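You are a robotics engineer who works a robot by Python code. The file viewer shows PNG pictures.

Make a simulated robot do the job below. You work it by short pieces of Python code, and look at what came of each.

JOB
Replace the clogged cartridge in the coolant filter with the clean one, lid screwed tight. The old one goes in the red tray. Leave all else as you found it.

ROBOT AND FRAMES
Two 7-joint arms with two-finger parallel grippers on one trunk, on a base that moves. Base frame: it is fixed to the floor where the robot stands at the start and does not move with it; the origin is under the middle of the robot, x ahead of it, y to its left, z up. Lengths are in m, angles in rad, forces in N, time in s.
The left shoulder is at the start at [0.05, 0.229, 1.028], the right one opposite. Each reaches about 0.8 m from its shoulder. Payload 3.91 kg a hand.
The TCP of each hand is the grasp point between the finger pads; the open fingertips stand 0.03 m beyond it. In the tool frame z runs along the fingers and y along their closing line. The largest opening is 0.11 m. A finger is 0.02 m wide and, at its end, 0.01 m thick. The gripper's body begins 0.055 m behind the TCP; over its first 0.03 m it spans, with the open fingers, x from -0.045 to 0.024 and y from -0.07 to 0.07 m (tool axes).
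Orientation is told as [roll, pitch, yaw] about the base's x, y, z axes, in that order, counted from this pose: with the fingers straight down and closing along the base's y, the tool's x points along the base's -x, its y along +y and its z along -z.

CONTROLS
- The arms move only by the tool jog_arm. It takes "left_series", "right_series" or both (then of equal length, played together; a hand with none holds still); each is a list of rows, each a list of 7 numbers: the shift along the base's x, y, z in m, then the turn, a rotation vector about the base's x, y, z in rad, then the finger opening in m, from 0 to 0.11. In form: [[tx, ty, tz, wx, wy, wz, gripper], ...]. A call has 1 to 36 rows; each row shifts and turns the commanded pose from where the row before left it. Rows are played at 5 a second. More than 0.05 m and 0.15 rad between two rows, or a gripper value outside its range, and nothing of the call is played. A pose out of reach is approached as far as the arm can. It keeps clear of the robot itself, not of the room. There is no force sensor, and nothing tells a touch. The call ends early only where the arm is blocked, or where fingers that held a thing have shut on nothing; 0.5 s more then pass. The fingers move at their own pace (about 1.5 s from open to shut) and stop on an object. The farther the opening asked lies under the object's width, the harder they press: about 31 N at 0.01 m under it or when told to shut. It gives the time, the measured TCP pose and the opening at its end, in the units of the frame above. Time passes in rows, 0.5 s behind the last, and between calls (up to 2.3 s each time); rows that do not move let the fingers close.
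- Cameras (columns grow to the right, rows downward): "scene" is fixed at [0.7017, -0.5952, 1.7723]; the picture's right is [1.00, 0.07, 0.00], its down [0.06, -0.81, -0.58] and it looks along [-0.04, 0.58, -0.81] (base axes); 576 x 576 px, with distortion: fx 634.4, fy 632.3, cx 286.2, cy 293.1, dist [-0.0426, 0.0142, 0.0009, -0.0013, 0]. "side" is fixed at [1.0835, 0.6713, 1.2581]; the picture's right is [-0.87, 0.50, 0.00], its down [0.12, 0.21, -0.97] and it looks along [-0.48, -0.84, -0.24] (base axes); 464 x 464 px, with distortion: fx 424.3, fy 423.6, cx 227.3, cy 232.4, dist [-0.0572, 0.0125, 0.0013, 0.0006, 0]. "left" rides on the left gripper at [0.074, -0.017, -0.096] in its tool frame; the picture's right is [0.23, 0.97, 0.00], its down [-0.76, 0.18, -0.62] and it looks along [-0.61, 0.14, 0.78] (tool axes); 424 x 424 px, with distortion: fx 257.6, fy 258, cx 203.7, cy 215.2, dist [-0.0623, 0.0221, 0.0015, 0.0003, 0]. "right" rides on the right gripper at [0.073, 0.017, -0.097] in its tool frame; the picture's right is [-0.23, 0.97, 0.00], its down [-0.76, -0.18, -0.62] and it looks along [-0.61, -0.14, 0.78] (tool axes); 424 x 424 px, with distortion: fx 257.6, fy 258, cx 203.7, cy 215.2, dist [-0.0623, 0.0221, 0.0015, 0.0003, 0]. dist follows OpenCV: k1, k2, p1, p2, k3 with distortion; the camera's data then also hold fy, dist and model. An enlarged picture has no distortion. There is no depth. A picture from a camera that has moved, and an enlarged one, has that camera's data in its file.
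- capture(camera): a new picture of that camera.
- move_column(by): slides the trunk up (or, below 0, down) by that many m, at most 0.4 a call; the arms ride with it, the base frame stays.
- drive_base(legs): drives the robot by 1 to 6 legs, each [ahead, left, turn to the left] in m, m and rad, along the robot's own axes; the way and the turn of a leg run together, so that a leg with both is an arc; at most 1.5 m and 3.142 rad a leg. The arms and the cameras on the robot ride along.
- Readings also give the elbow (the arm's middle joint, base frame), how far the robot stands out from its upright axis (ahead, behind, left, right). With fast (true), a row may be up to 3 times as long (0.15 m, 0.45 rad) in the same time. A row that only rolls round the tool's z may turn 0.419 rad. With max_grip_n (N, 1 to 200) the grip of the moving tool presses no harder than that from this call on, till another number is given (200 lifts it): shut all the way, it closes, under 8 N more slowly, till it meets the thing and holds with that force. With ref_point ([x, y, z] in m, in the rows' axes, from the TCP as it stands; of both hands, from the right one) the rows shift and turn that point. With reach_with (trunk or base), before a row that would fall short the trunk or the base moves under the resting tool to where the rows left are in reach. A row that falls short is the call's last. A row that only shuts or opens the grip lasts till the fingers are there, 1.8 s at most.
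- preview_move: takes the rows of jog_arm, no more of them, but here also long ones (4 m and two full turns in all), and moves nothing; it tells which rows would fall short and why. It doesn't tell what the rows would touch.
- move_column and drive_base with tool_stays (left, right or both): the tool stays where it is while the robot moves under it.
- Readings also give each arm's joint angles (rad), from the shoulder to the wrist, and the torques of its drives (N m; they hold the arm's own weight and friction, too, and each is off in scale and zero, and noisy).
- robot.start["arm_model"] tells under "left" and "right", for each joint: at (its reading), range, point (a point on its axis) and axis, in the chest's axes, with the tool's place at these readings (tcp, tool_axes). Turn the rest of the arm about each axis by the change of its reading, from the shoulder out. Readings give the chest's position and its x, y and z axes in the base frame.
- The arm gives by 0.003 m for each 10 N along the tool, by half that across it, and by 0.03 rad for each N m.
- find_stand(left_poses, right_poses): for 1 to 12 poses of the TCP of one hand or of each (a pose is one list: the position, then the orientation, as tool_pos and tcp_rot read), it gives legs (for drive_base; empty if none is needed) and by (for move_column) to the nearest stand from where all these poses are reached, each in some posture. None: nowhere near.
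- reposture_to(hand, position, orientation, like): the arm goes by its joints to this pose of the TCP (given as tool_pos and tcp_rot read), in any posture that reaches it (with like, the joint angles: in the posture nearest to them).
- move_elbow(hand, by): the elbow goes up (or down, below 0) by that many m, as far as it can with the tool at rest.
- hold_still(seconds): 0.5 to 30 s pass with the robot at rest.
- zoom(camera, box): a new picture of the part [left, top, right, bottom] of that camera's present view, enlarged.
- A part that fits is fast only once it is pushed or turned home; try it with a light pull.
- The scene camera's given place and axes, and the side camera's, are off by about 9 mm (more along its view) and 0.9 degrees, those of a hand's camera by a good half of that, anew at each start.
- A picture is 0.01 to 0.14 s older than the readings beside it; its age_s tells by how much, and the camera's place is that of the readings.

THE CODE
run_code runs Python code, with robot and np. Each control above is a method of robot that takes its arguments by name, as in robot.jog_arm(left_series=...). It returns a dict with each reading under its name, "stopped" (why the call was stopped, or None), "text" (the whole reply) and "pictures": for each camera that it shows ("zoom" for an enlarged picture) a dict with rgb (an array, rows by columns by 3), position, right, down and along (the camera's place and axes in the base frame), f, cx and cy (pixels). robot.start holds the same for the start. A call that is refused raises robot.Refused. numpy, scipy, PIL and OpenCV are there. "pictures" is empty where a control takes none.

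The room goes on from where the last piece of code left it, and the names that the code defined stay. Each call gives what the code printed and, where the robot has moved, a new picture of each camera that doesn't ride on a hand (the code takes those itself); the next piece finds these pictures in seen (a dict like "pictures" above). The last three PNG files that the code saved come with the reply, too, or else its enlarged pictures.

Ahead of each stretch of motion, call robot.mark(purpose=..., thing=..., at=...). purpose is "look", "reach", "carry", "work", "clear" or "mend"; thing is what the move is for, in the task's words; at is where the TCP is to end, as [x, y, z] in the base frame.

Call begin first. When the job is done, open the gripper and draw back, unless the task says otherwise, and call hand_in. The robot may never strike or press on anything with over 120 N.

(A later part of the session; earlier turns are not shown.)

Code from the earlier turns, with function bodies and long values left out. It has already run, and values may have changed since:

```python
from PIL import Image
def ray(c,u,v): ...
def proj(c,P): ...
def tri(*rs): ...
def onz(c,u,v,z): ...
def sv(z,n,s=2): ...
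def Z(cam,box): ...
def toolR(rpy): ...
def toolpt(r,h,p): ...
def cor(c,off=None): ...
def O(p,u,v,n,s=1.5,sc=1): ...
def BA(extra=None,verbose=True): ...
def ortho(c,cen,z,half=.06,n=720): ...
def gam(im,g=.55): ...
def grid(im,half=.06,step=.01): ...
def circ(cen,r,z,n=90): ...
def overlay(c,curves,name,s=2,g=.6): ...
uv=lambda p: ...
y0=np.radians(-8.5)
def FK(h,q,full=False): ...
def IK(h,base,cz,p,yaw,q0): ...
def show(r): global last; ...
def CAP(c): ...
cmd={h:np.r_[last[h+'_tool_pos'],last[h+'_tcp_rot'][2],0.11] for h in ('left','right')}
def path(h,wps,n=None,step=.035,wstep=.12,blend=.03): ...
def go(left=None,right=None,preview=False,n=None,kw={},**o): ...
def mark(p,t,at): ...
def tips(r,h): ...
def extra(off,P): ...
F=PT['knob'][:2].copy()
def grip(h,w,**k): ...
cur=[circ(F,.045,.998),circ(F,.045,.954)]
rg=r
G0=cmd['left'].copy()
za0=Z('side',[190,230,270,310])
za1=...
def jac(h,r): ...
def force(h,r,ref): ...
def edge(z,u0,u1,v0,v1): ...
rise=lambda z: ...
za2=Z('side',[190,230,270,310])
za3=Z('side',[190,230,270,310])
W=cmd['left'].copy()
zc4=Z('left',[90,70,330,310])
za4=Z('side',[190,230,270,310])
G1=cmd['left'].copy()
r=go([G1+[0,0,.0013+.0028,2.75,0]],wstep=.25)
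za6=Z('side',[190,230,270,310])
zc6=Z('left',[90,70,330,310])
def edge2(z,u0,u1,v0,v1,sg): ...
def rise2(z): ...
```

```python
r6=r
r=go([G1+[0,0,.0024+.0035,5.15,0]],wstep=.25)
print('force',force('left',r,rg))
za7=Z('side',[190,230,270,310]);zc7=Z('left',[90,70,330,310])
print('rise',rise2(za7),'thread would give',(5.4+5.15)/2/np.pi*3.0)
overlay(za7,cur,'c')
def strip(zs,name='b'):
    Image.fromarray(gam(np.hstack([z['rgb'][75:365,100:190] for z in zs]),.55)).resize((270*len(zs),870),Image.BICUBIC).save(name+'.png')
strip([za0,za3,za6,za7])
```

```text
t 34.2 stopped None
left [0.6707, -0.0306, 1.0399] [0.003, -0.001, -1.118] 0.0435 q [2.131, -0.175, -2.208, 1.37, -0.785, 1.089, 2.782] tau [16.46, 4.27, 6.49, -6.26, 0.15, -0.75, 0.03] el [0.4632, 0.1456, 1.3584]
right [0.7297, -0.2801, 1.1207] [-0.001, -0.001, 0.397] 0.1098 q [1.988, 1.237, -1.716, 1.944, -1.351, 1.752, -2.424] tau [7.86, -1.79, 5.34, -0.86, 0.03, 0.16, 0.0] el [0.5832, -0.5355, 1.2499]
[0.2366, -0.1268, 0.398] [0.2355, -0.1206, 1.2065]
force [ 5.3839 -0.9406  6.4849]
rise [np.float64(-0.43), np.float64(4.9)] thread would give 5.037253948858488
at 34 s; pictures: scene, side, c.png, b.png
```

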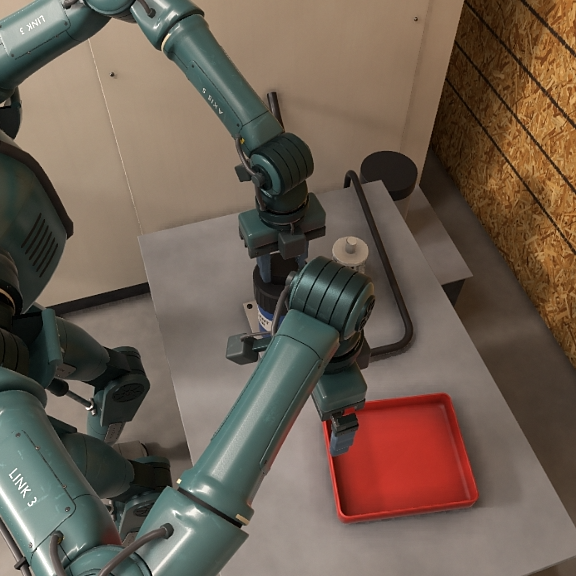

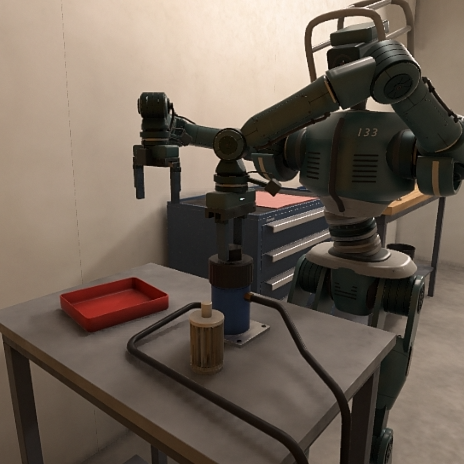

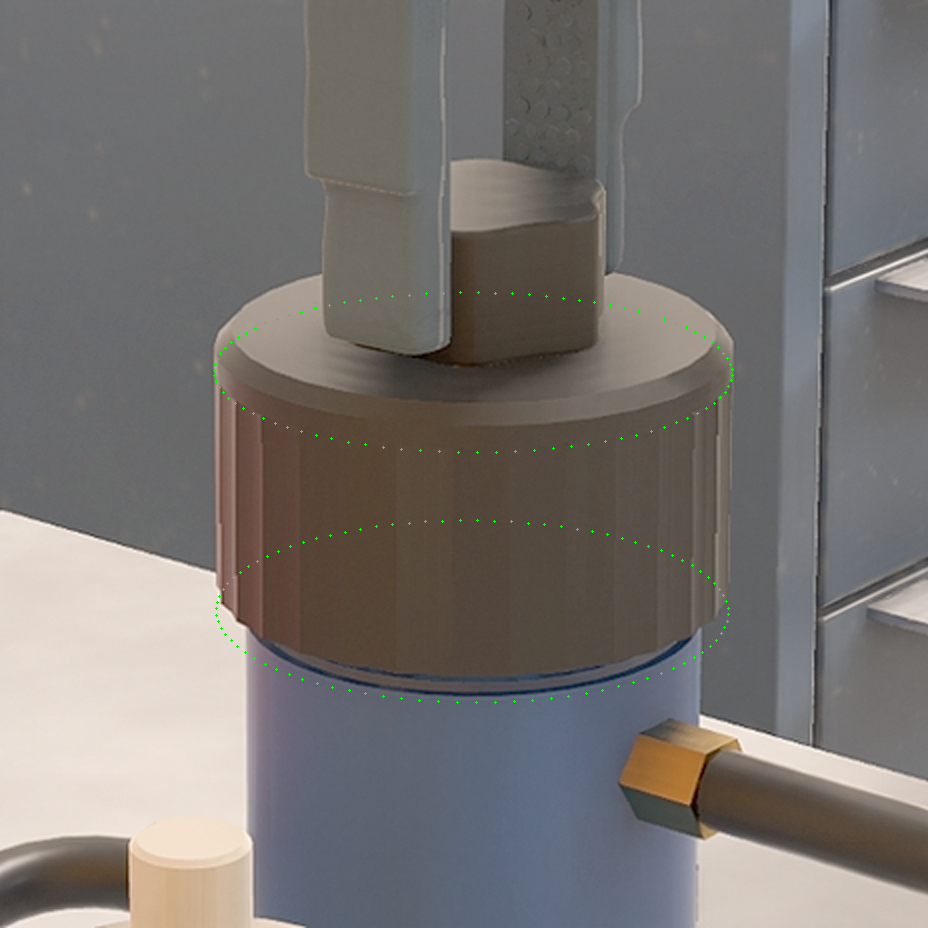

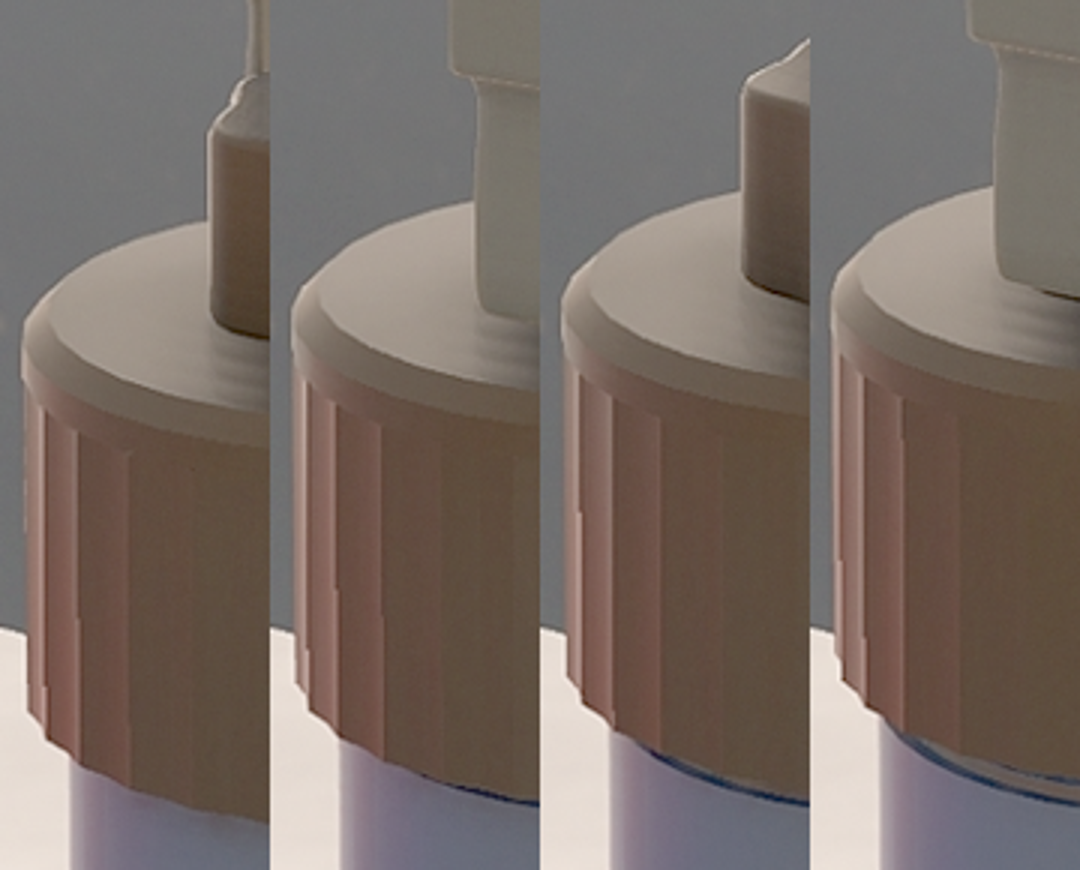

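```python
mark('reach','lid of the coolant filter',[*F,1.04])
r=go([G1+[0,0,.0024,5.15,0.066]],n=1)
if r['left_width']<.058: r=grip('left',.066)
W=cmd['left'].copy();W[3]-=5*np.pi/3
r=go([W],wstep=.4)
assert np.abs(np.array(r['left_tool_pos'])-[.6712,-.0312,1.04]).max()<.0015
rg3=grip('left',0.);G2=cmd['left'].copy();zc8=Z('left',[90,70,330,310])
assert .042<rg3['left_width']<.0445
mark('work','lid of the coolant filter',[*F,1.044])
r=go([G2+[0,0,.0013+.003,2.6,0]],wstep=.25)
print('force',force('left',r,rg))
za9=Z('side',[190,230,270,310]);zc9=Z('left',[90,70,330,310])
print('rise',rise2(za9)[1],'thread would give',(10.55+2.6)/2/np.pi*3.0)
overlay(zc9,[],'b');overlay(za9,cur,'c')
```

```text
t 35.0 stopped None
left [0.6699, -0.0318, 1.0401] [0.004, -0.003, -1.117] 0.0665 q [2.131, -0.178, -2.208, 1.367, -0.785, 1.087, 2.786] tau [12.88, 3.56, 4.52, -3.04, 0.12, 0.11, -0.07] el [0.4604, 0.1426, 1.3555]
right [0.7295, -0.2806, 1.1205] [0.001, -0.001, 0.397] 0.1098 q [1.988, 1.239, -1.716, 1.944, -1.353, 1.752, -2.424] tau [7.76, -1.79, 5.41, -0.82, 0.06, 0.14, 0.04] el [0.5832, -0.5355, 1.2499]
[0.2366, -0.1268, 0.398] [0.2353, -0.121, 1.2065]
t 38.6 stopped None
left [0.6723, -0.0317, 1.0401] [0.001, -0.001, -0.073] 0.0665 q [1.731, -0.017, -1.691, 1.361, -1.389, 1.485, -2.248] tau [14.04, 1.49, 6.87, -0.24, 0.21, 0.03, -0.07] el [0.486, 0.2038, 1.2511]
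right [0.7294, -0.2806, 1.1208] [0.001, -0.001, 0.397] 0.1098 q [1.99, 1.237, -1.716, 1.944, -1.351, 1.752, -2.424] tau [7.48, -2.19, 5.29, -0.94, 0.04, 0.1, 0.01] el [0.5832, -0.5355, 1.2499]
[0.2366, -0.1268, 0.398] [0.2352, -0.1211, 1.2064]
t 39.8 stopped None
left [0.6722, -0.0316, 1.0399] [0.0, -0.001, -0.073] 0.0434 q [1.731, -0.016, -1.691, 1.363, -1.389, 1.484, -2.248] tau [14.31, 1.06, 6.48, -0.78, 0.13, 0.08, -0.02] el [0.4855, 0.2035, 1.255]
right [0.7295, -0.2805, 1.1207] [0.001, -0.001, 0.397] 0.1098 q [1.99, 1.239, -1.716, 1.944, -1.351, 1.752, -2.424] tau [7.88, -1.98, 5.31, -0.38, 0.06, 0.14, -0.01] el [0.5832, -0.5355, 1.2499]
[0.2366, -0.1268, 0.398] [0.2353, -0.121, 1.2064]
t 42.9 stopped None
left [0.6718, -0.0305, 1.0417] [0.0, -0.002, 2.528] 0.0434 q [1.888, -0.051, -1.887, 1.365, -1.182, 1.332, 0.307] tau [18.57, 3.57, 8.62, -3.6, -0.22, -0.5, 0.05] el [0.4779, 0.1907, 1.2968]
right [0.7296, -0.2803, 1.1209] [-0.001, -0.001, 0.397] 0.1098 q [1.99, 1.237, -1.716, 1.944, -1.351, 1.754, -2.424] tau [7.74, -2.55, 5.17, -0.53, 0.02, 0.1, 0.0] el [0.5832, -0.5355, 1.2499]
[0.2365, -0.1268, 0.398] [0.2354, -0.1208, 1.2062]
force [ 3.8146 -0.8341  9.1194]
rise 6.13 thread would give 6.278662504975271
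at 43 s; pictures: scene, side, b.png, c.png
```

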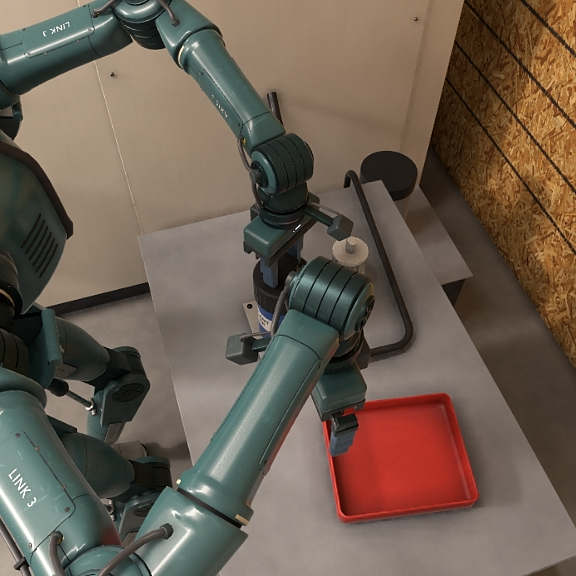

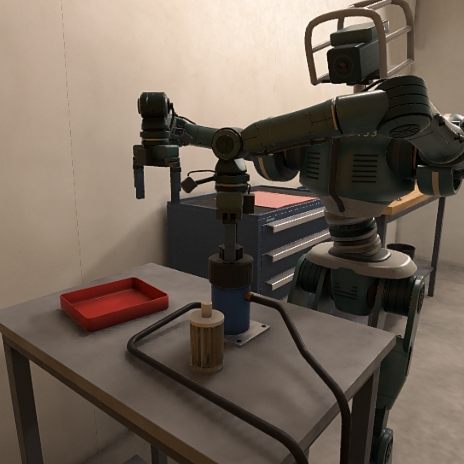

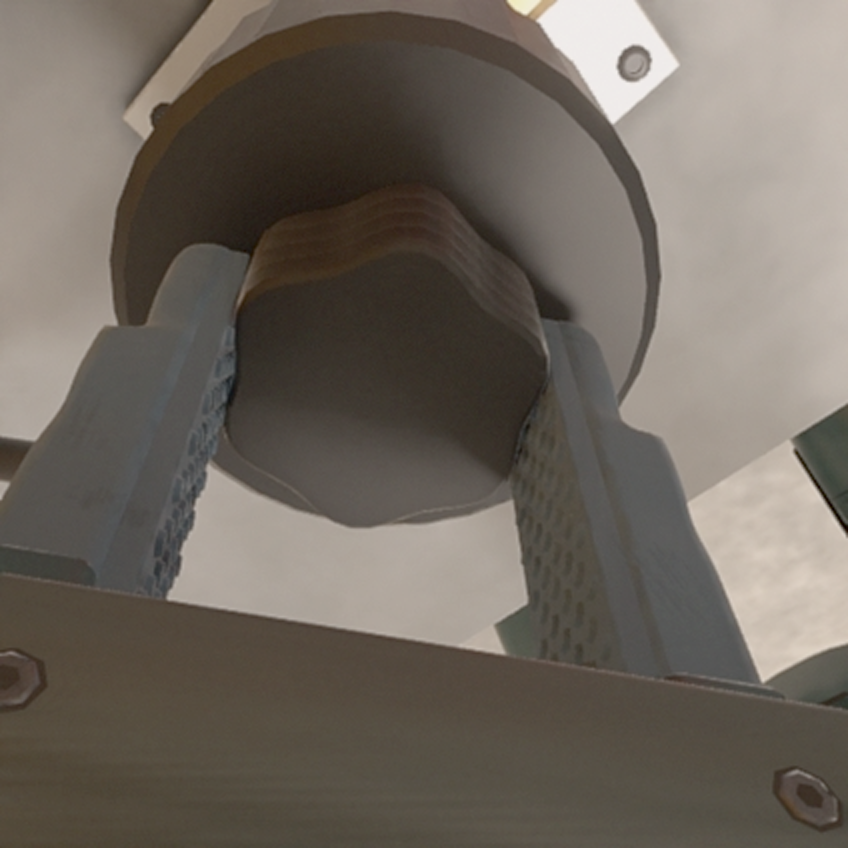

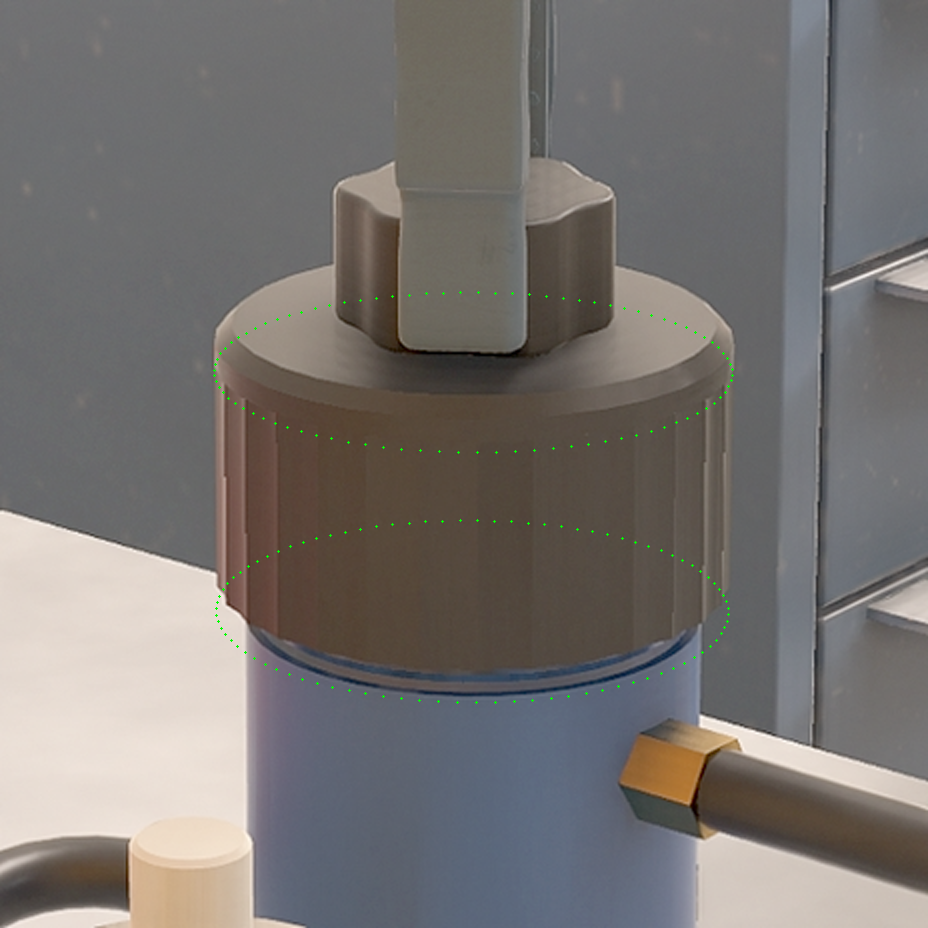

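```python
r9=r
r=go([G2+[0,0,.0025+.0035,5.25,0]],wstep=.25)
print('force',force('left',r,rg))
za10=Z('side',[190,230,270,310]);zc10=Z('left',[90,70,330,310])
print('rise',rise2(za10)[1],'thread would give',(10.55+5.25)/2/np.pi*3.0)
overlay(zc10,[],'b');overlay(za10,cur,'c')
```

```text
t 45.8 stopped None
left [0.671, -0.0318, 1.0428] [0.0, -0.002, -1.104] 0.0434 q [2.128, -0.171, -2.197, 1.367, -0.792, 1.098, 2.796] tau [18.75, 5.99, 5.92, -5.92, -0.1, 0.18, 0.02] el [0.4652, 0.146, 1.3566]
right [0.73, -0.2807, 1.1204] [0.001, -0.001, 0.397] 0.1098 q [1.988, 1.239, -1.717, 1.944, -1.353, 1.751, -2.424] tau [7.67, -2.25, 5.1, -0.68, 0.05, 0.08, 0.0] el [0.5832, -0.5355, 1.2499]
[0.2366, -0.1268, 0.398] [0.2356, -0.1211, 1.206]
force [ 2.4185  3.3953 11.2448]
rise 6.64 thread would give 7.54394430255584
at 46 s; pictures: scene, side, b.png, c.png
```

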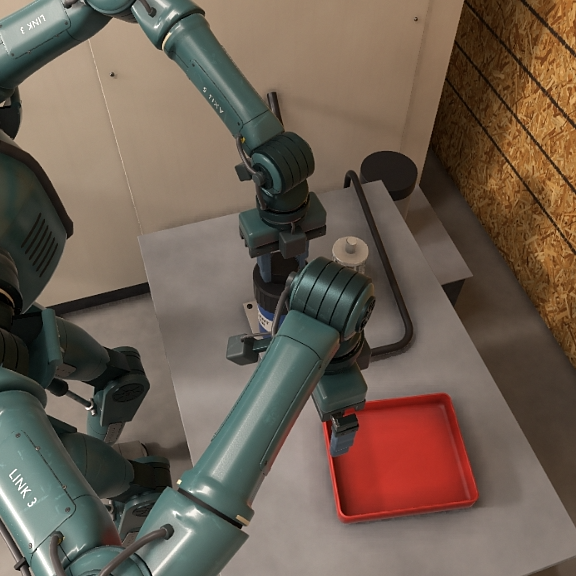

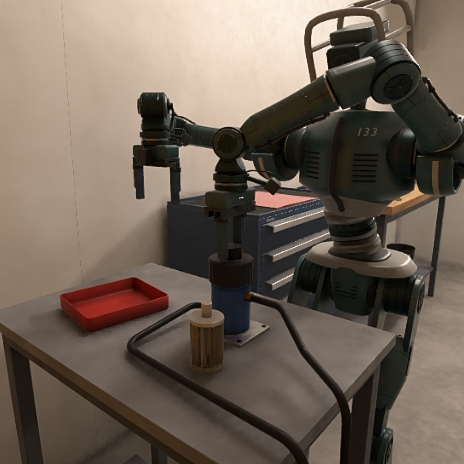

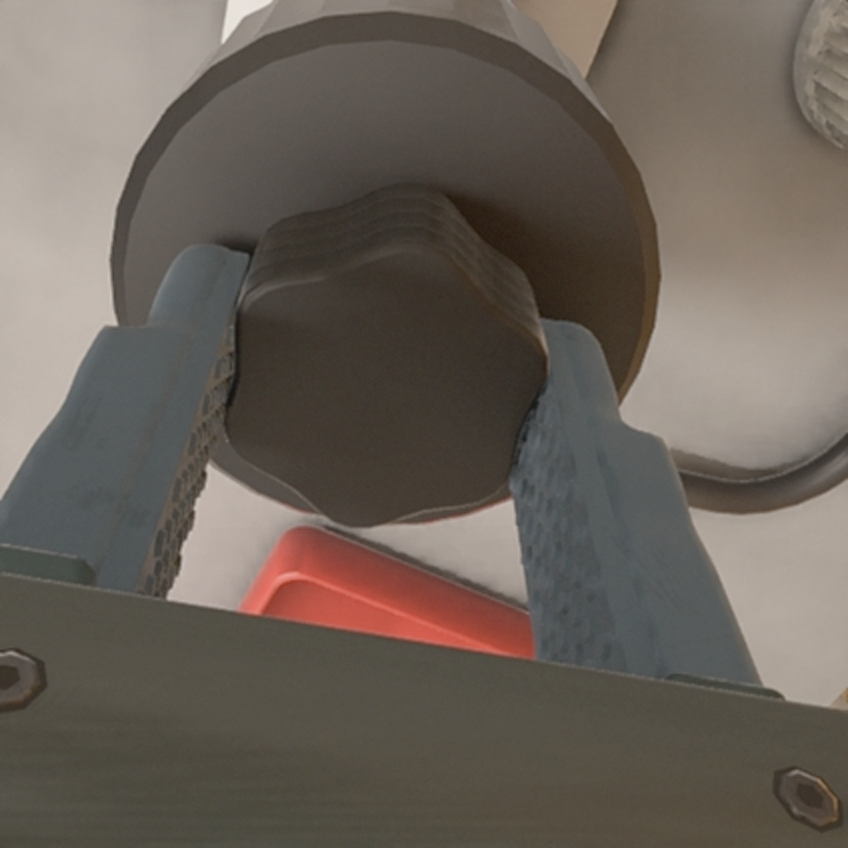

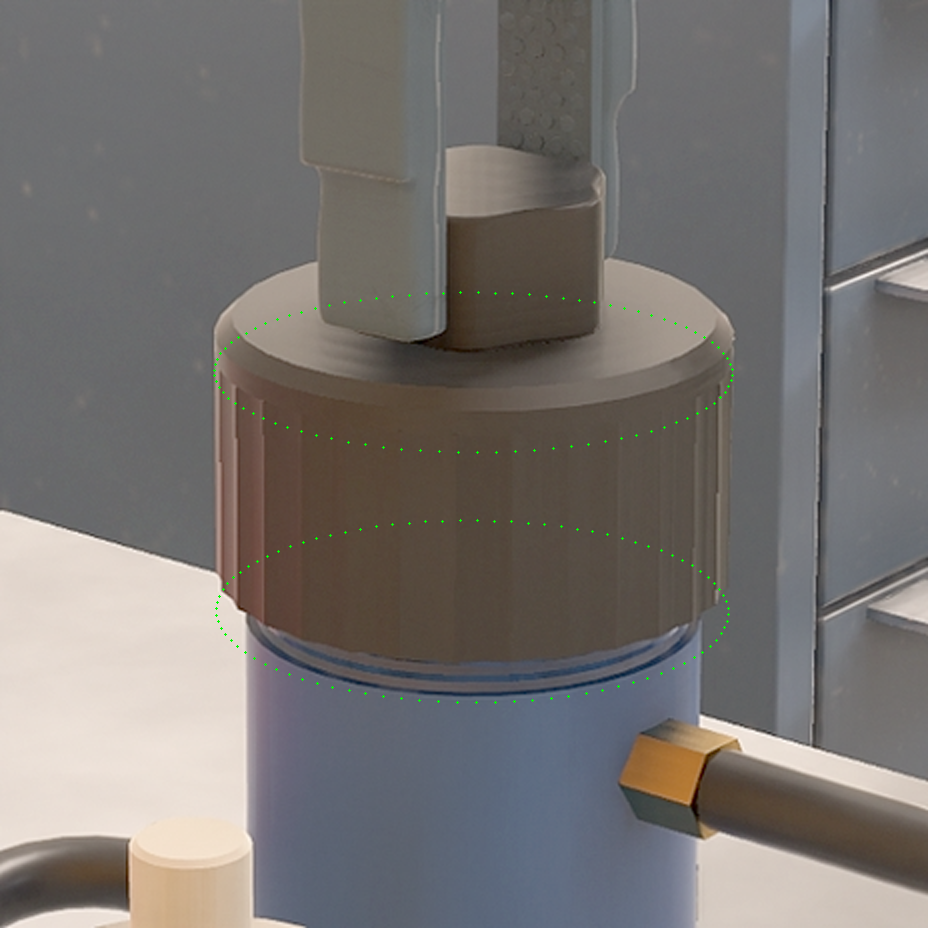

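```python
r10=r
def rise3(z):
    a=(135,156,105,170,1);return round((edge2(za0,*a)-edge2(z,*a))/2.7,2)
print([rise3(z) for z in (za3,za6,za7,za9,za10)])
mark('reach','lid of the coolant filter',[*F,1.0425])
r=go([G2+[0,0,.0025,5.25,0.066]],n=1)
if r['left_width']<.058: r=grip('left',.066)
W=cmd['left'].copy();W[3]-=5*np.pi/3;W[0]-=.0006
r=go([W],wstep=.4)
assert np.abs(np.array(r['left_tool_pos'])-[.6712,-.0312,1.0425]).max()<.0015
rg4=grip('left',0.);G3=cmd['left'].copy();zc11=Z('left',[90,70,330,310])
assert .042<rg4['left_width']<.0445
mark('work','lid of the coolant filter',[*F,1.048])
r=go([G3+[0,0,.0005+.0025,1.0,0],G3+[0,0,.0025+.0035,5.24,0]],wstep=.28,blend=.0001)
print('force',force('left',r,rg))
za12=Z('side',[190,230,270,310]);zc12=Z('left',[90,70,330,310])
print('rise',rise3(za12),'thread would give',(15.8+5.24)/2/np.pi*3.0)
overlay(zc12,[],'b');overlay(za12,cur,'c')
```

```text
[np.float64(2.55), np.float64(3.86), np.float64(5.0), np.float64(6.24), np.float64(7.53)]
t 46.5 stopped None
left [0.6719, -0.0314, 1.0455] [0.0, -0.002, -1.104] 0.0666 q [2.129, -0.168, -2.197, 1.367, -0.791, 1.101, 2.794] tau [12.98, 3.53, 4.41, -3.04, 0.16, 0.14, -0.06] el [0.4631, 0.1465, 1.356]
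right [0.7295, -0.2805, 1.1205] [-0.001, -0.001, 0.397] 0.1098 q [1.986, 1.239, -1.717, 1.946, -1.354, 1.751, -2.424] tau [7.77, -1.62, 5.4, -0.8, 0.09, 0.21, 0.05] el [0.5832, -0.5355, 1.2499]
[0.2366, -0.1268, 0.398] [0.2353, -0.1214, 1.207]
t 50.1 stopped None
left [0.6709, -0.0312, 1.0449] [-0.004, 0.0, -0.059] 0.0666 q [1.73, -0.014, -1.682, 1.363, -1.389, 1.489, -2.238] tau [14.21, 1.25, 6.7, -0.46, 0.09, 0.11, -0.07] el [0.4857, 0.2035, 1.2545]
right [0.7295, -0.2805, 1.1207] [0.001, -0.001, 0.397] 0.1098 q [1.988, 1.239, -1.717, 1.944, -1.353, 1.751, -2.424] tau [7.89, -2.4, 5.43, -0.87, 0.02, 0.13, 0.02] el [0.5832, -0.5355, 1.2499]
[0.2366, -0.1268, 0.398] [0.2353, -0.1214, 1.2066]
Traceback (most recent call last):
  File "code28", line 10, in <module>
    assert np.abs(np.array(r['left_tool_pos'])-[.6712,-.0312,1.0425]).max()<.0015
           ^^^^^^^^^^^^^^^^^^^^^^^^^^^^^^^^^^^^^^^^^^^^^^^^^^^^^^^^^^^^^^^^^^^^^^
AssertionError
at 50 s; pictures: scene, side
```

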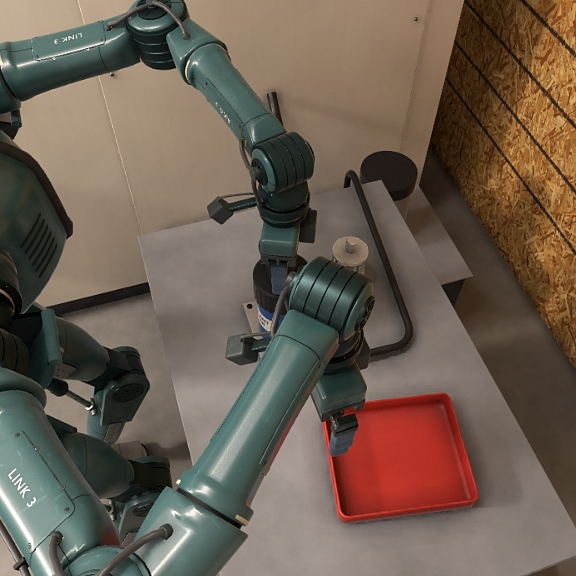

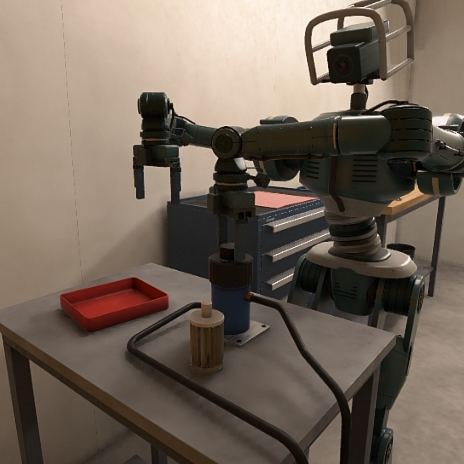

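```python
za11=Z('side',[190,230,270,310]);print('rise',rise3(za11))
assert 7.2<rise3(za11)<7.9
mark('reach','lid of the coolant filter',[*F,1.0427])
r=robot.jog_arm(left_series=[[0,0,-.0021,0,0,0,.055],[0,0,0,0,0,0,0.]]);cmd['left'][2]-=.0021;cmd['left'][4]=0;show(r);rg4=r
G3=cmd['left'].copy();zc11=Z('left',[90,70,330,310])
assert .042<rg4['left_width']<.0445
mark('work','lid of the coolant filter',[*F,1.048])
r=go([G3+[0,0,.0005+.002,1.0,0],G3+[0,0,.0025+.003,5.24,0]],wstep=.28,blend=.0001)
print('force',force('left',r,rg))
za12=Z('side',[190,230,270,310]);zc12=Z('left',[90,70,330,310])
print('rise',rise3(za12),'thread would give',(15.8+5.24)/2/np.pi*3.0)
overlay(zc12,[],'b');overlay(za12,cur,'c')
```

```text
rise 7.54
t 51.3 stopped None
left [0.6716, -0.0309, 1.0414] [-0.002, -0.002, -0.059] 0.0437 q [1.744, -0.017, -1.705, 1.361, -1.372, 1.471, -2.239] tau [14.02, -0.14, 6.9, 0.12, 0.64, -0.12, -0.02] el [0.4856, 0.2027, 1.256]
right [0.7297, -0.2802, 1.1207] [-0.001, -0.001, 0.397] 0.1098 q [1.99, 1.237, -1.716, 1.944, -1.351, 1.754, -2.424] tau [7.5, -2.26, 5.34, -0.63, 0.05, 0.1, 0.0] el [0.5832, -0.5355, 1.2499]
[0.2366, -0.1268, 0.398] [0.2361, -0.1212, 1.2052]
t 56.2 stopped None
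left [0.6711, -0.0308, 1.0461] [0.001, -0.001, -1.105] 0.0437 q [2.124, -0.162, -2.183, 1.363, -0.808, 1.114, 2.803] tau [13.61, 3.54, 5.13, -3.55, 0.23, 0.16, -0.09] el [0.4617, 0.1524, 1.356]
right [0.7295, -0.2805, 1.1207] [-0.001, -0.001, 0.397] 0.1098 q [1.988, 1.239, -1.717, 1.946, -1.353, 1.751, -2.424] tau [7.81, -1.89, 5.28, -0.72, 0.06, 0.13, 0.01] el [0.5832, -0.5355, 1.2499]
[0.2366, -0.1268, 0.398] [0.2349, -0.1214, 1.2067]
force [1.1149 1.3984 0.9114]
rise 12.11 thread would give 10.045860007960433
at 56 s; pictures: scene, side, b.png, c.png
```

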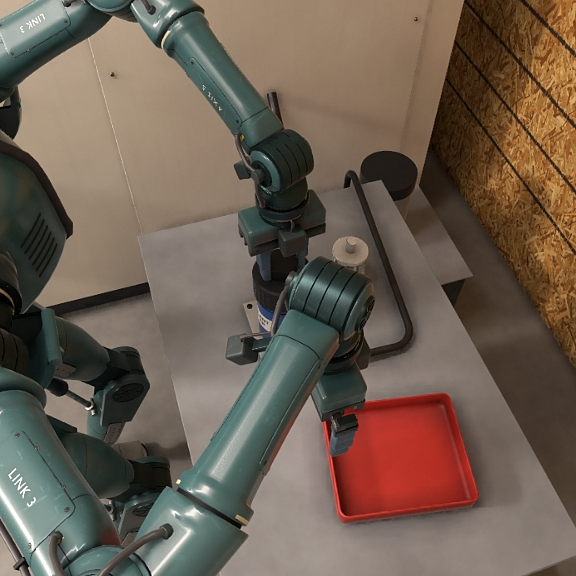

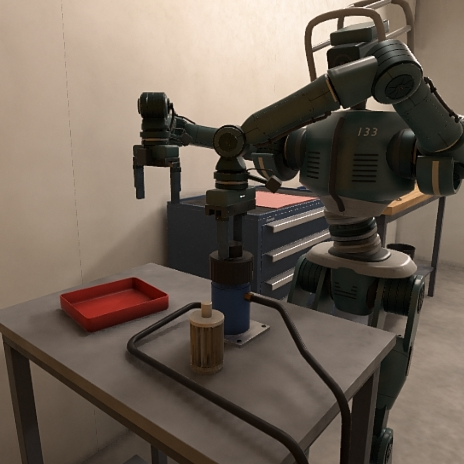

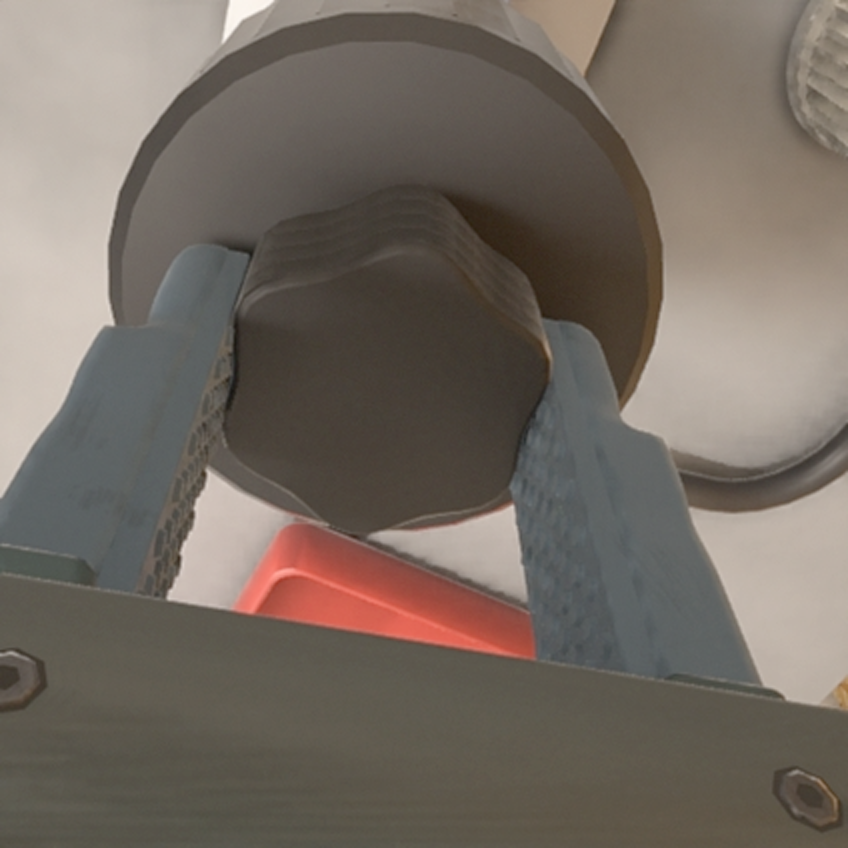

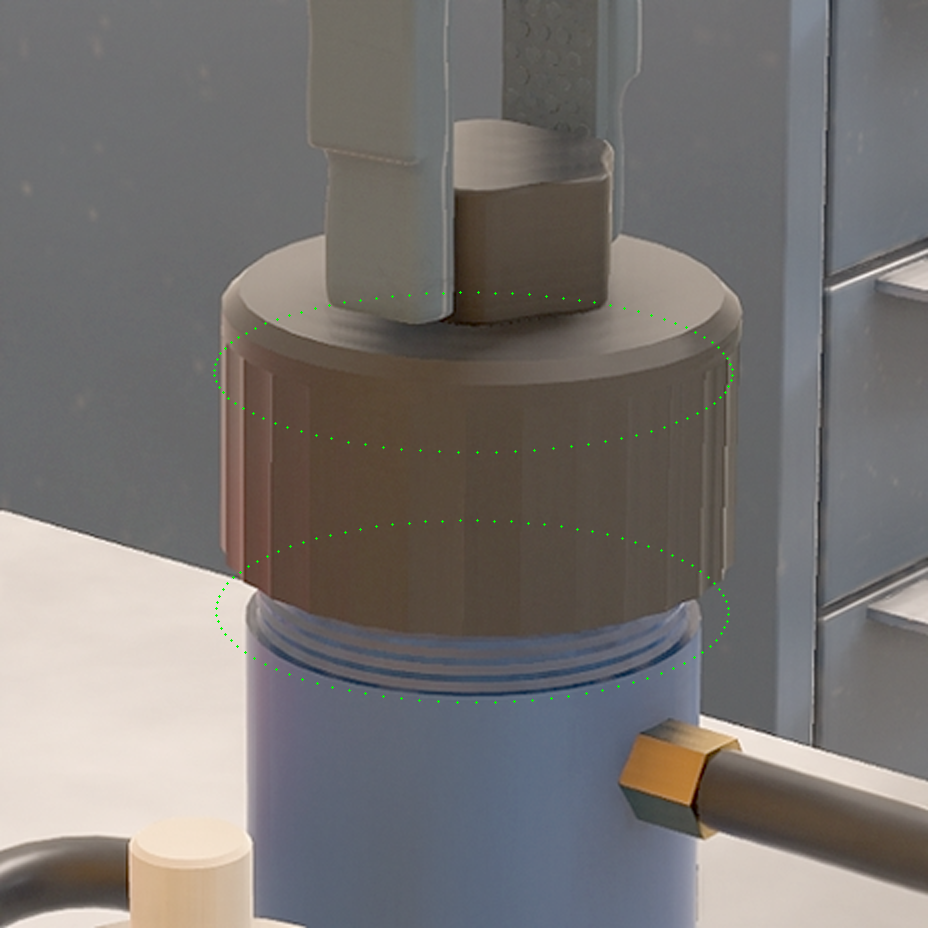

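```python
r12=r;LFREE=cmd['left'].copy();print(LFREE)
mark('carry','lid of the coolant filter',[.585,.22,1.115])
yl=LFREE[3]
LW=[[*LFREE[:2],1.12,yl,0],[.585,.22,1.115,yl,0]]
r=go(LW,step=.028,blend=.025)
zo1=Z('side',[190,230,270,310]);zo2=Z('scene',[235,245,331,341]);zl13=Z('left',[90,70,330,310])
overlay(zo1,[circ(F,.009,.99)],'a');overlay(zo2,[],'b');overlay(zl13,[],'c')
```

```text
[ 0.6701 -0.0313  1.0477  5.1837  0.    ]
t 59.5 stopped None
left [0.5866, 0.2197, 1.1136] [0.003, -0.002, -1.106] 0.0437 q [2.302, 0.609, -2.239, 1.758, -1.018, 1.306, 2.512] tau [13.46, -1.27, 5.96, -2.24, 0.03, 0.02, -0.04] el [0.321, 0.3409, 1.3715]
right [0.7296, -0.2804, 1.1207] [0.001, -0.001, 0.397] 0.1098 q [1.988, 1.239, -1.716, 1.944, -1.353, 1.752, -2.424] tau [7.63, -1.71, 5.27, -0.49, 0.02, 0.1, 0.04] el [0.5832, -0.5355, 1.2499]
[0.2366, -0.1268, 0.398] [0.2357, -0.1205, 1.2069]
at 59 s; pictures: scene, side, a.png, b.png, c.png
```

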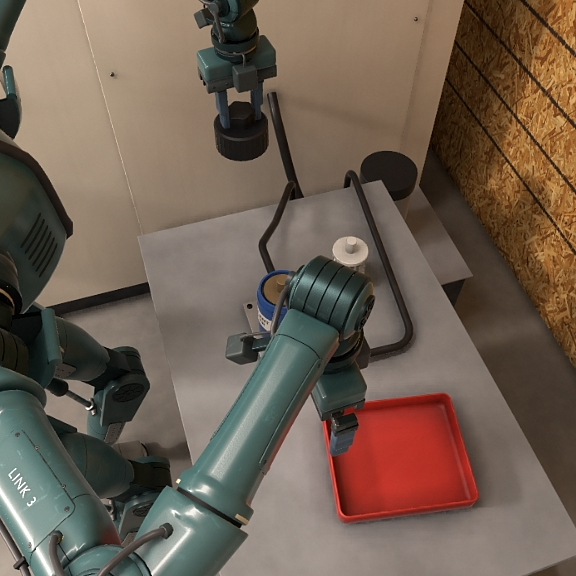

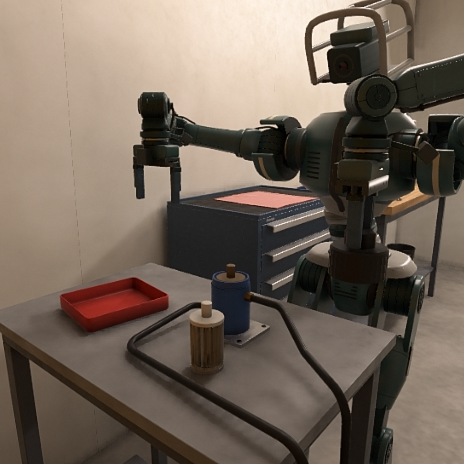

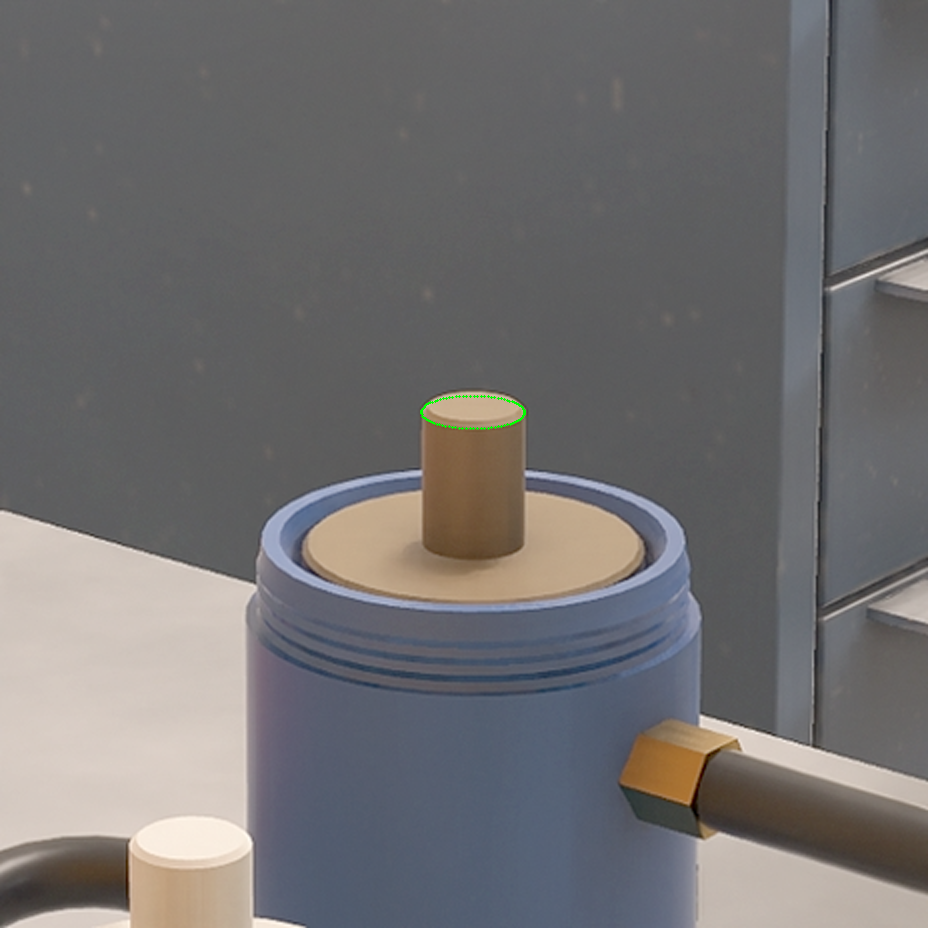

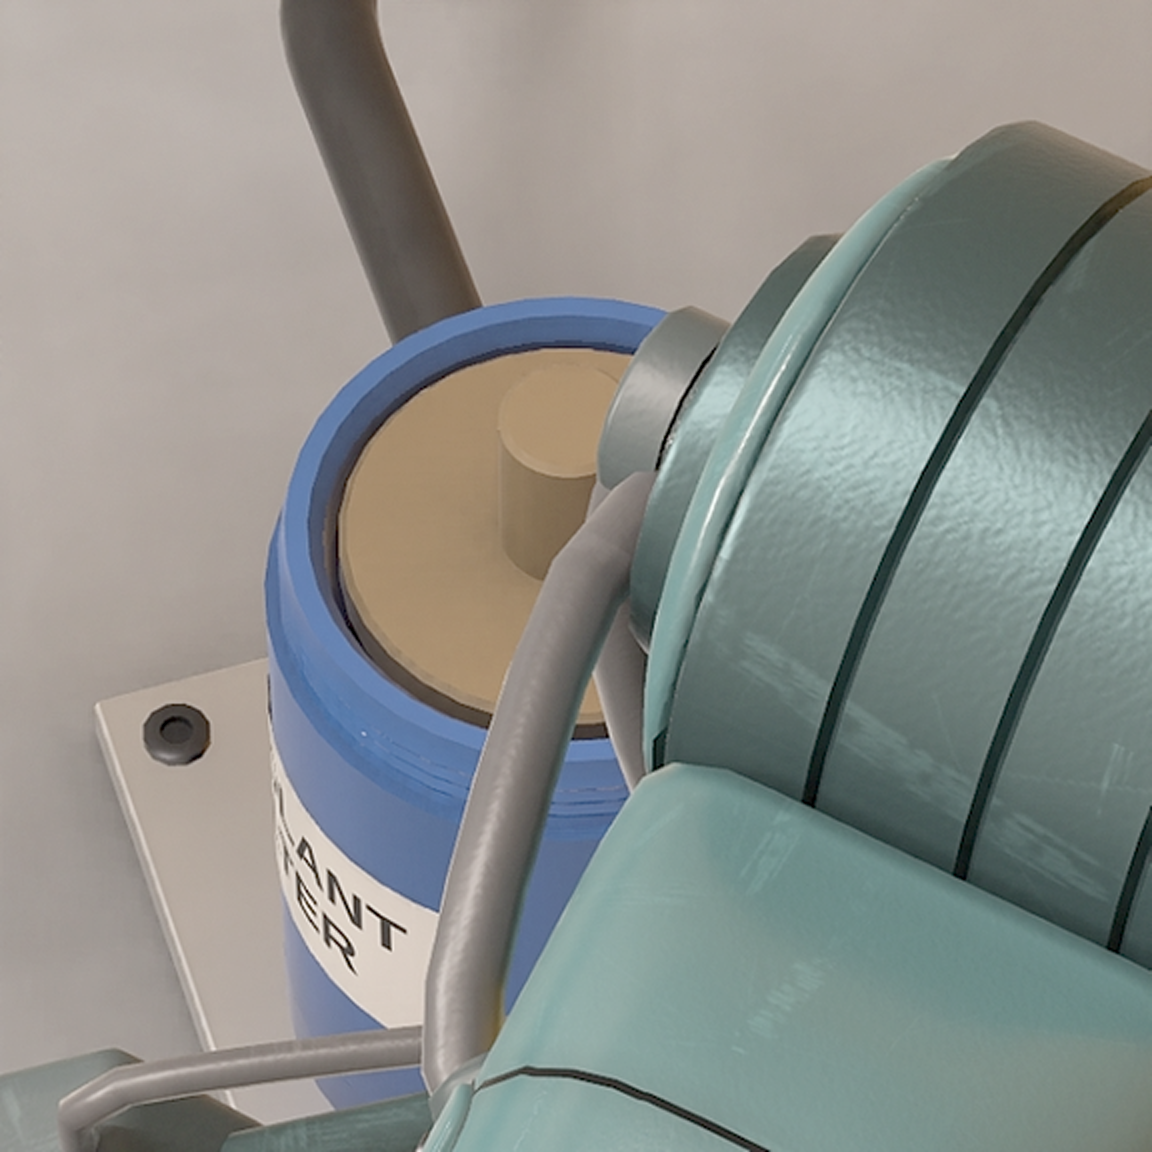

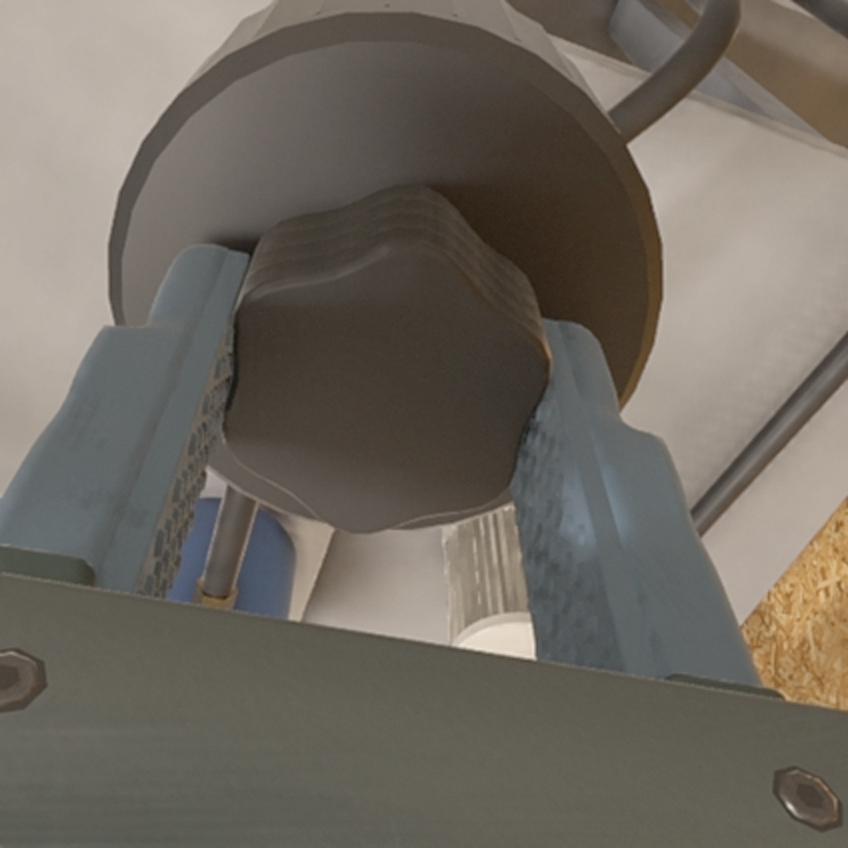

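```python
A=np.array([.6712,-.0312])
mark('reach','clogged cartridge',[*A,.999])
r=go(right=[[*A,1.075,.4,.05],[*A,1.032,.4,.045]],step=.03)
zo3=Z('side',[190,230,270,310]);zr14=Z('right',[100,70,320,290])
cur2=[circ(F,.009,.9903,30),circ(F,.03,.9638),tips(r,'right')]
overlay(zo3,cur2,'a');overlay(zr14,cur2,'b')
```

```text
t 62.3 stopped None
left [0.5866, 0.2197, 1.1134] [0.003, -0.002, -1.106] 0.0437 q [2.302, 0.609, -2.241, 1.758, -1.018, 1.302, 2.512] tau [12.95, -1.26, 6.2, -2.71, 0.12, 0.05, -0.03] el [0.32, 0.3381, 1.3717]
right [0.6719, -0.031, 1.0326] [0.002, 0.001, 0.397] 0.0452 q [1.772, 0.503, -1.766, 1.782, -1.415, 1.438, -1.892] tau [12.08, 1.07, 5.42, -0.75, 0.07, 0.05, -0.03] el [0.6725, -0.3297, 1.2607]
[0.2366, -0.1268, 0.398] [0.2356, -0.1204, 1.2073]
at 62 s; pictures: scene, side, a.png, b.png
```

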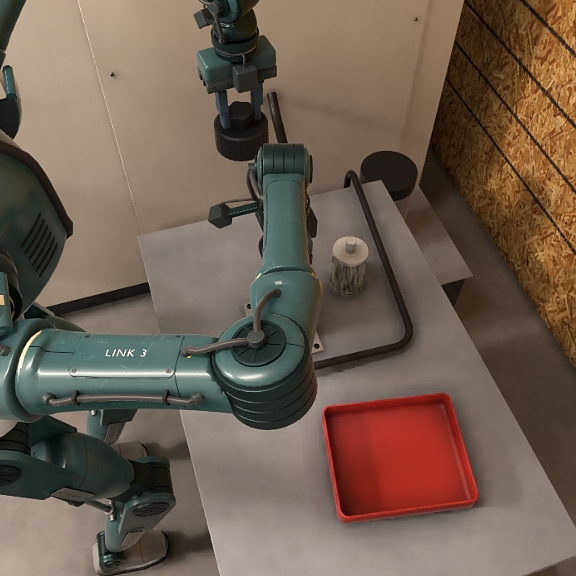

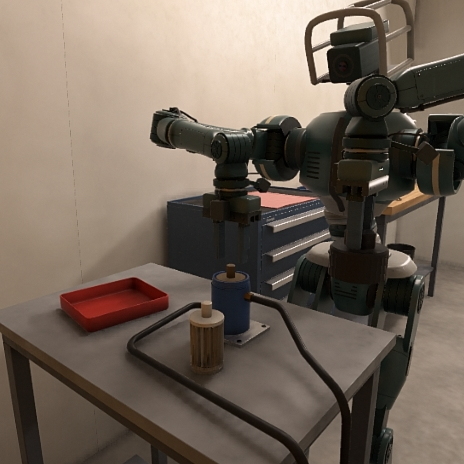

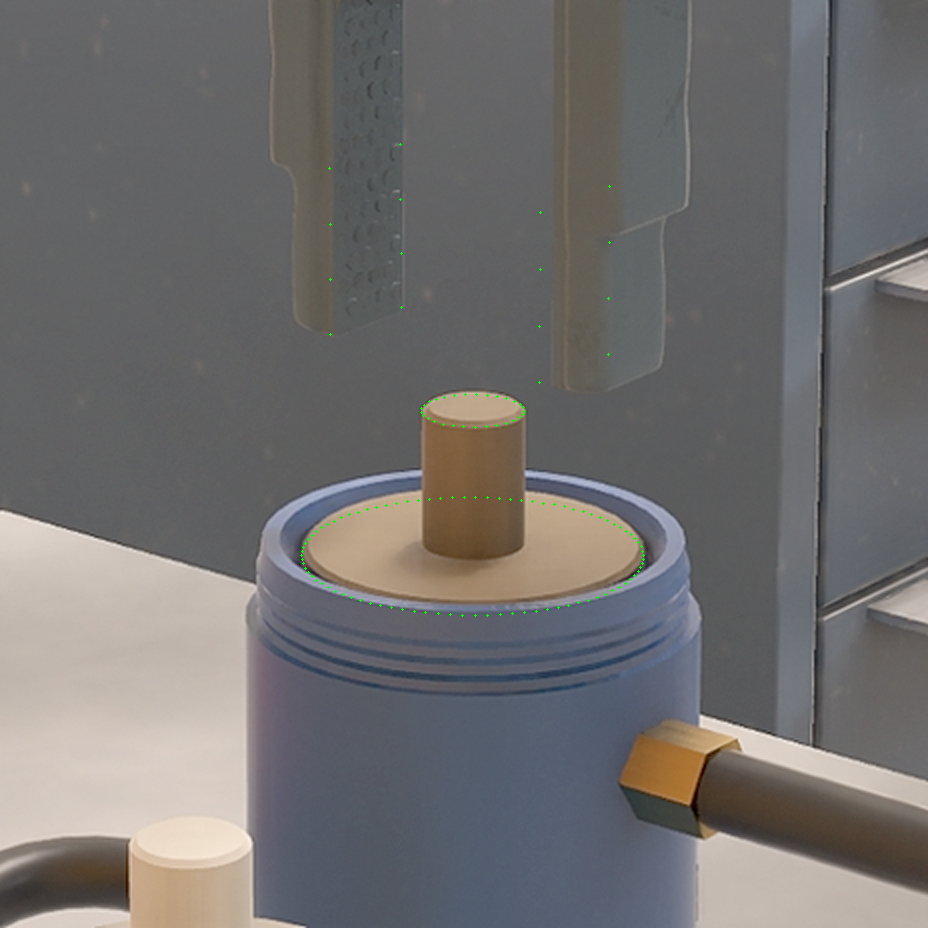

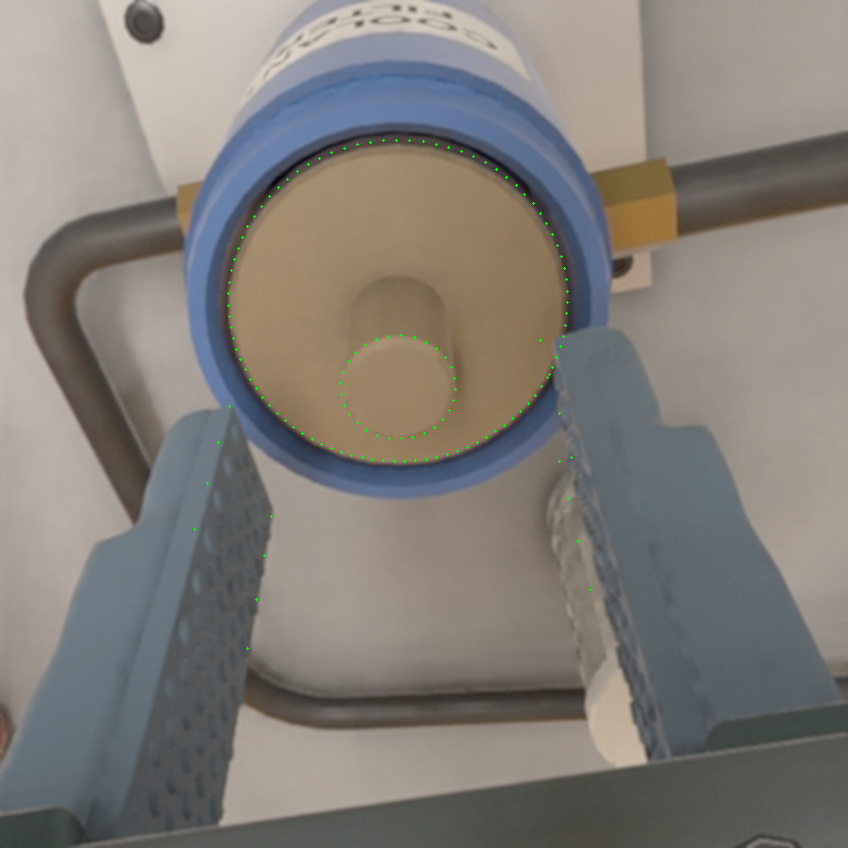

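```python
AR=A+[-.0005,-.0011]
r=go(right=[[*AR,.999,.4,.034]],n=4);rref=r
assert np.abs(np.array(r['right_tool_pos'])-[.6714,-.0322,.9995]).max()<.002
rold=grip('right',0.);zr15=Z('right',[100,70,320,290]);zo4=Z('side',[190,230,270,310])
assert .013<rold['right_width']<.02
mark('work','clogged cartridge',[*A,1.015])
r=go(right=[[*AR,1.015,.4,0]],n=5)
print(force('right',r,rref))
zr16=Z('right',[100,70,320,290]);zo5=Z('side',[190,230,270,310])
overlay(zr15,[],'a');overlay(zr16,[],'b');overlay(zo5,cur2[:2],'c')
```

```text
t 63.7 stopped None
left [0.5866, 0.2197, 1.1134] [0.003, -0.002, -1.106] 0.0437 q [2.302, 0.609, -2.241, 1.758, -1.018, 1.302, 2.512] tau [12.98, -1.53, 6.01, -2.52, 0.1, 0.08, -0.03] el [0.32, 0.3381, 1.3717]
right [0.6713, -0.0319, 0.9979] [0.003, 0.004, 0.396] 0.0335 q [1.712, 0.501, -1.799, 1.787, -1.478, 1.388, -1.88] tau [11.34, 0.68, 5.4, 0.01, 0.04, 0.09, -0.05] el [0.6773, -0.3278, 1.241]
[0.2366, -0.1268, 0.398] [0.2356, -0.1205, 1.2073]
t 64.5 stopped None
left [0.5866, 0.2198, 1.1134] [0.003, -0.002, -1.106] 0.0437 q [2.3, 0.607, -2.241, 1.758, -1.018, 1.302, 2.512] tau [12.97, -1.45, 6.25, -2.72, 0.11, 0.11, -0.05] el [0.32, 0.3381, 1.3717]
right [0.6713, -0.0317, 0.9978] [0.003, 0.004, 0.396] 0.0169 q [1.712, 0.501, -1.801, 1.787, -1.478, 1.388, -1.88] tau [11.94, 1.35, 5.52, -0.54, 0.02, 0.17, 0.03] el [0.6773, -0.3278, 1.241]
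[0.2366, -0.1268, 0.398] [0.2356, -0.1204, 1.2073]
t 65.8 stopped None
left [0.5867, 0.2198, 1.1135] [0.003, -0.002, -1.106] 0.0437 q [2.302, 0.609, -2.239, 1.758, -1.016, 1.306, 2.512] tau [12.71, -1.51, 6.14, -2.49, 0.12, 0.09, -0.06] el [0.3187, 0.3391, 1.3716]
right [0.6698, -0.032, 1.0156] [0.003, 0.004, 0.396] 0.0169 q [1.759, 0.501, -1.799, 1.789, -1.433, 1.401, -1.887] tau [12.75, 1.46, 5.84, -0.32, 0.02, 0.18, 0.06] el [0.6744, -0.329, 1.2554]
[0.2366, -0.1268, 0.398] [0.2357, -0.1204, 1.2064]
[ 0.4585 -0.6827  2.6338]
at 66 s; pictures: scene, side, a.png, b.png, c.png
```

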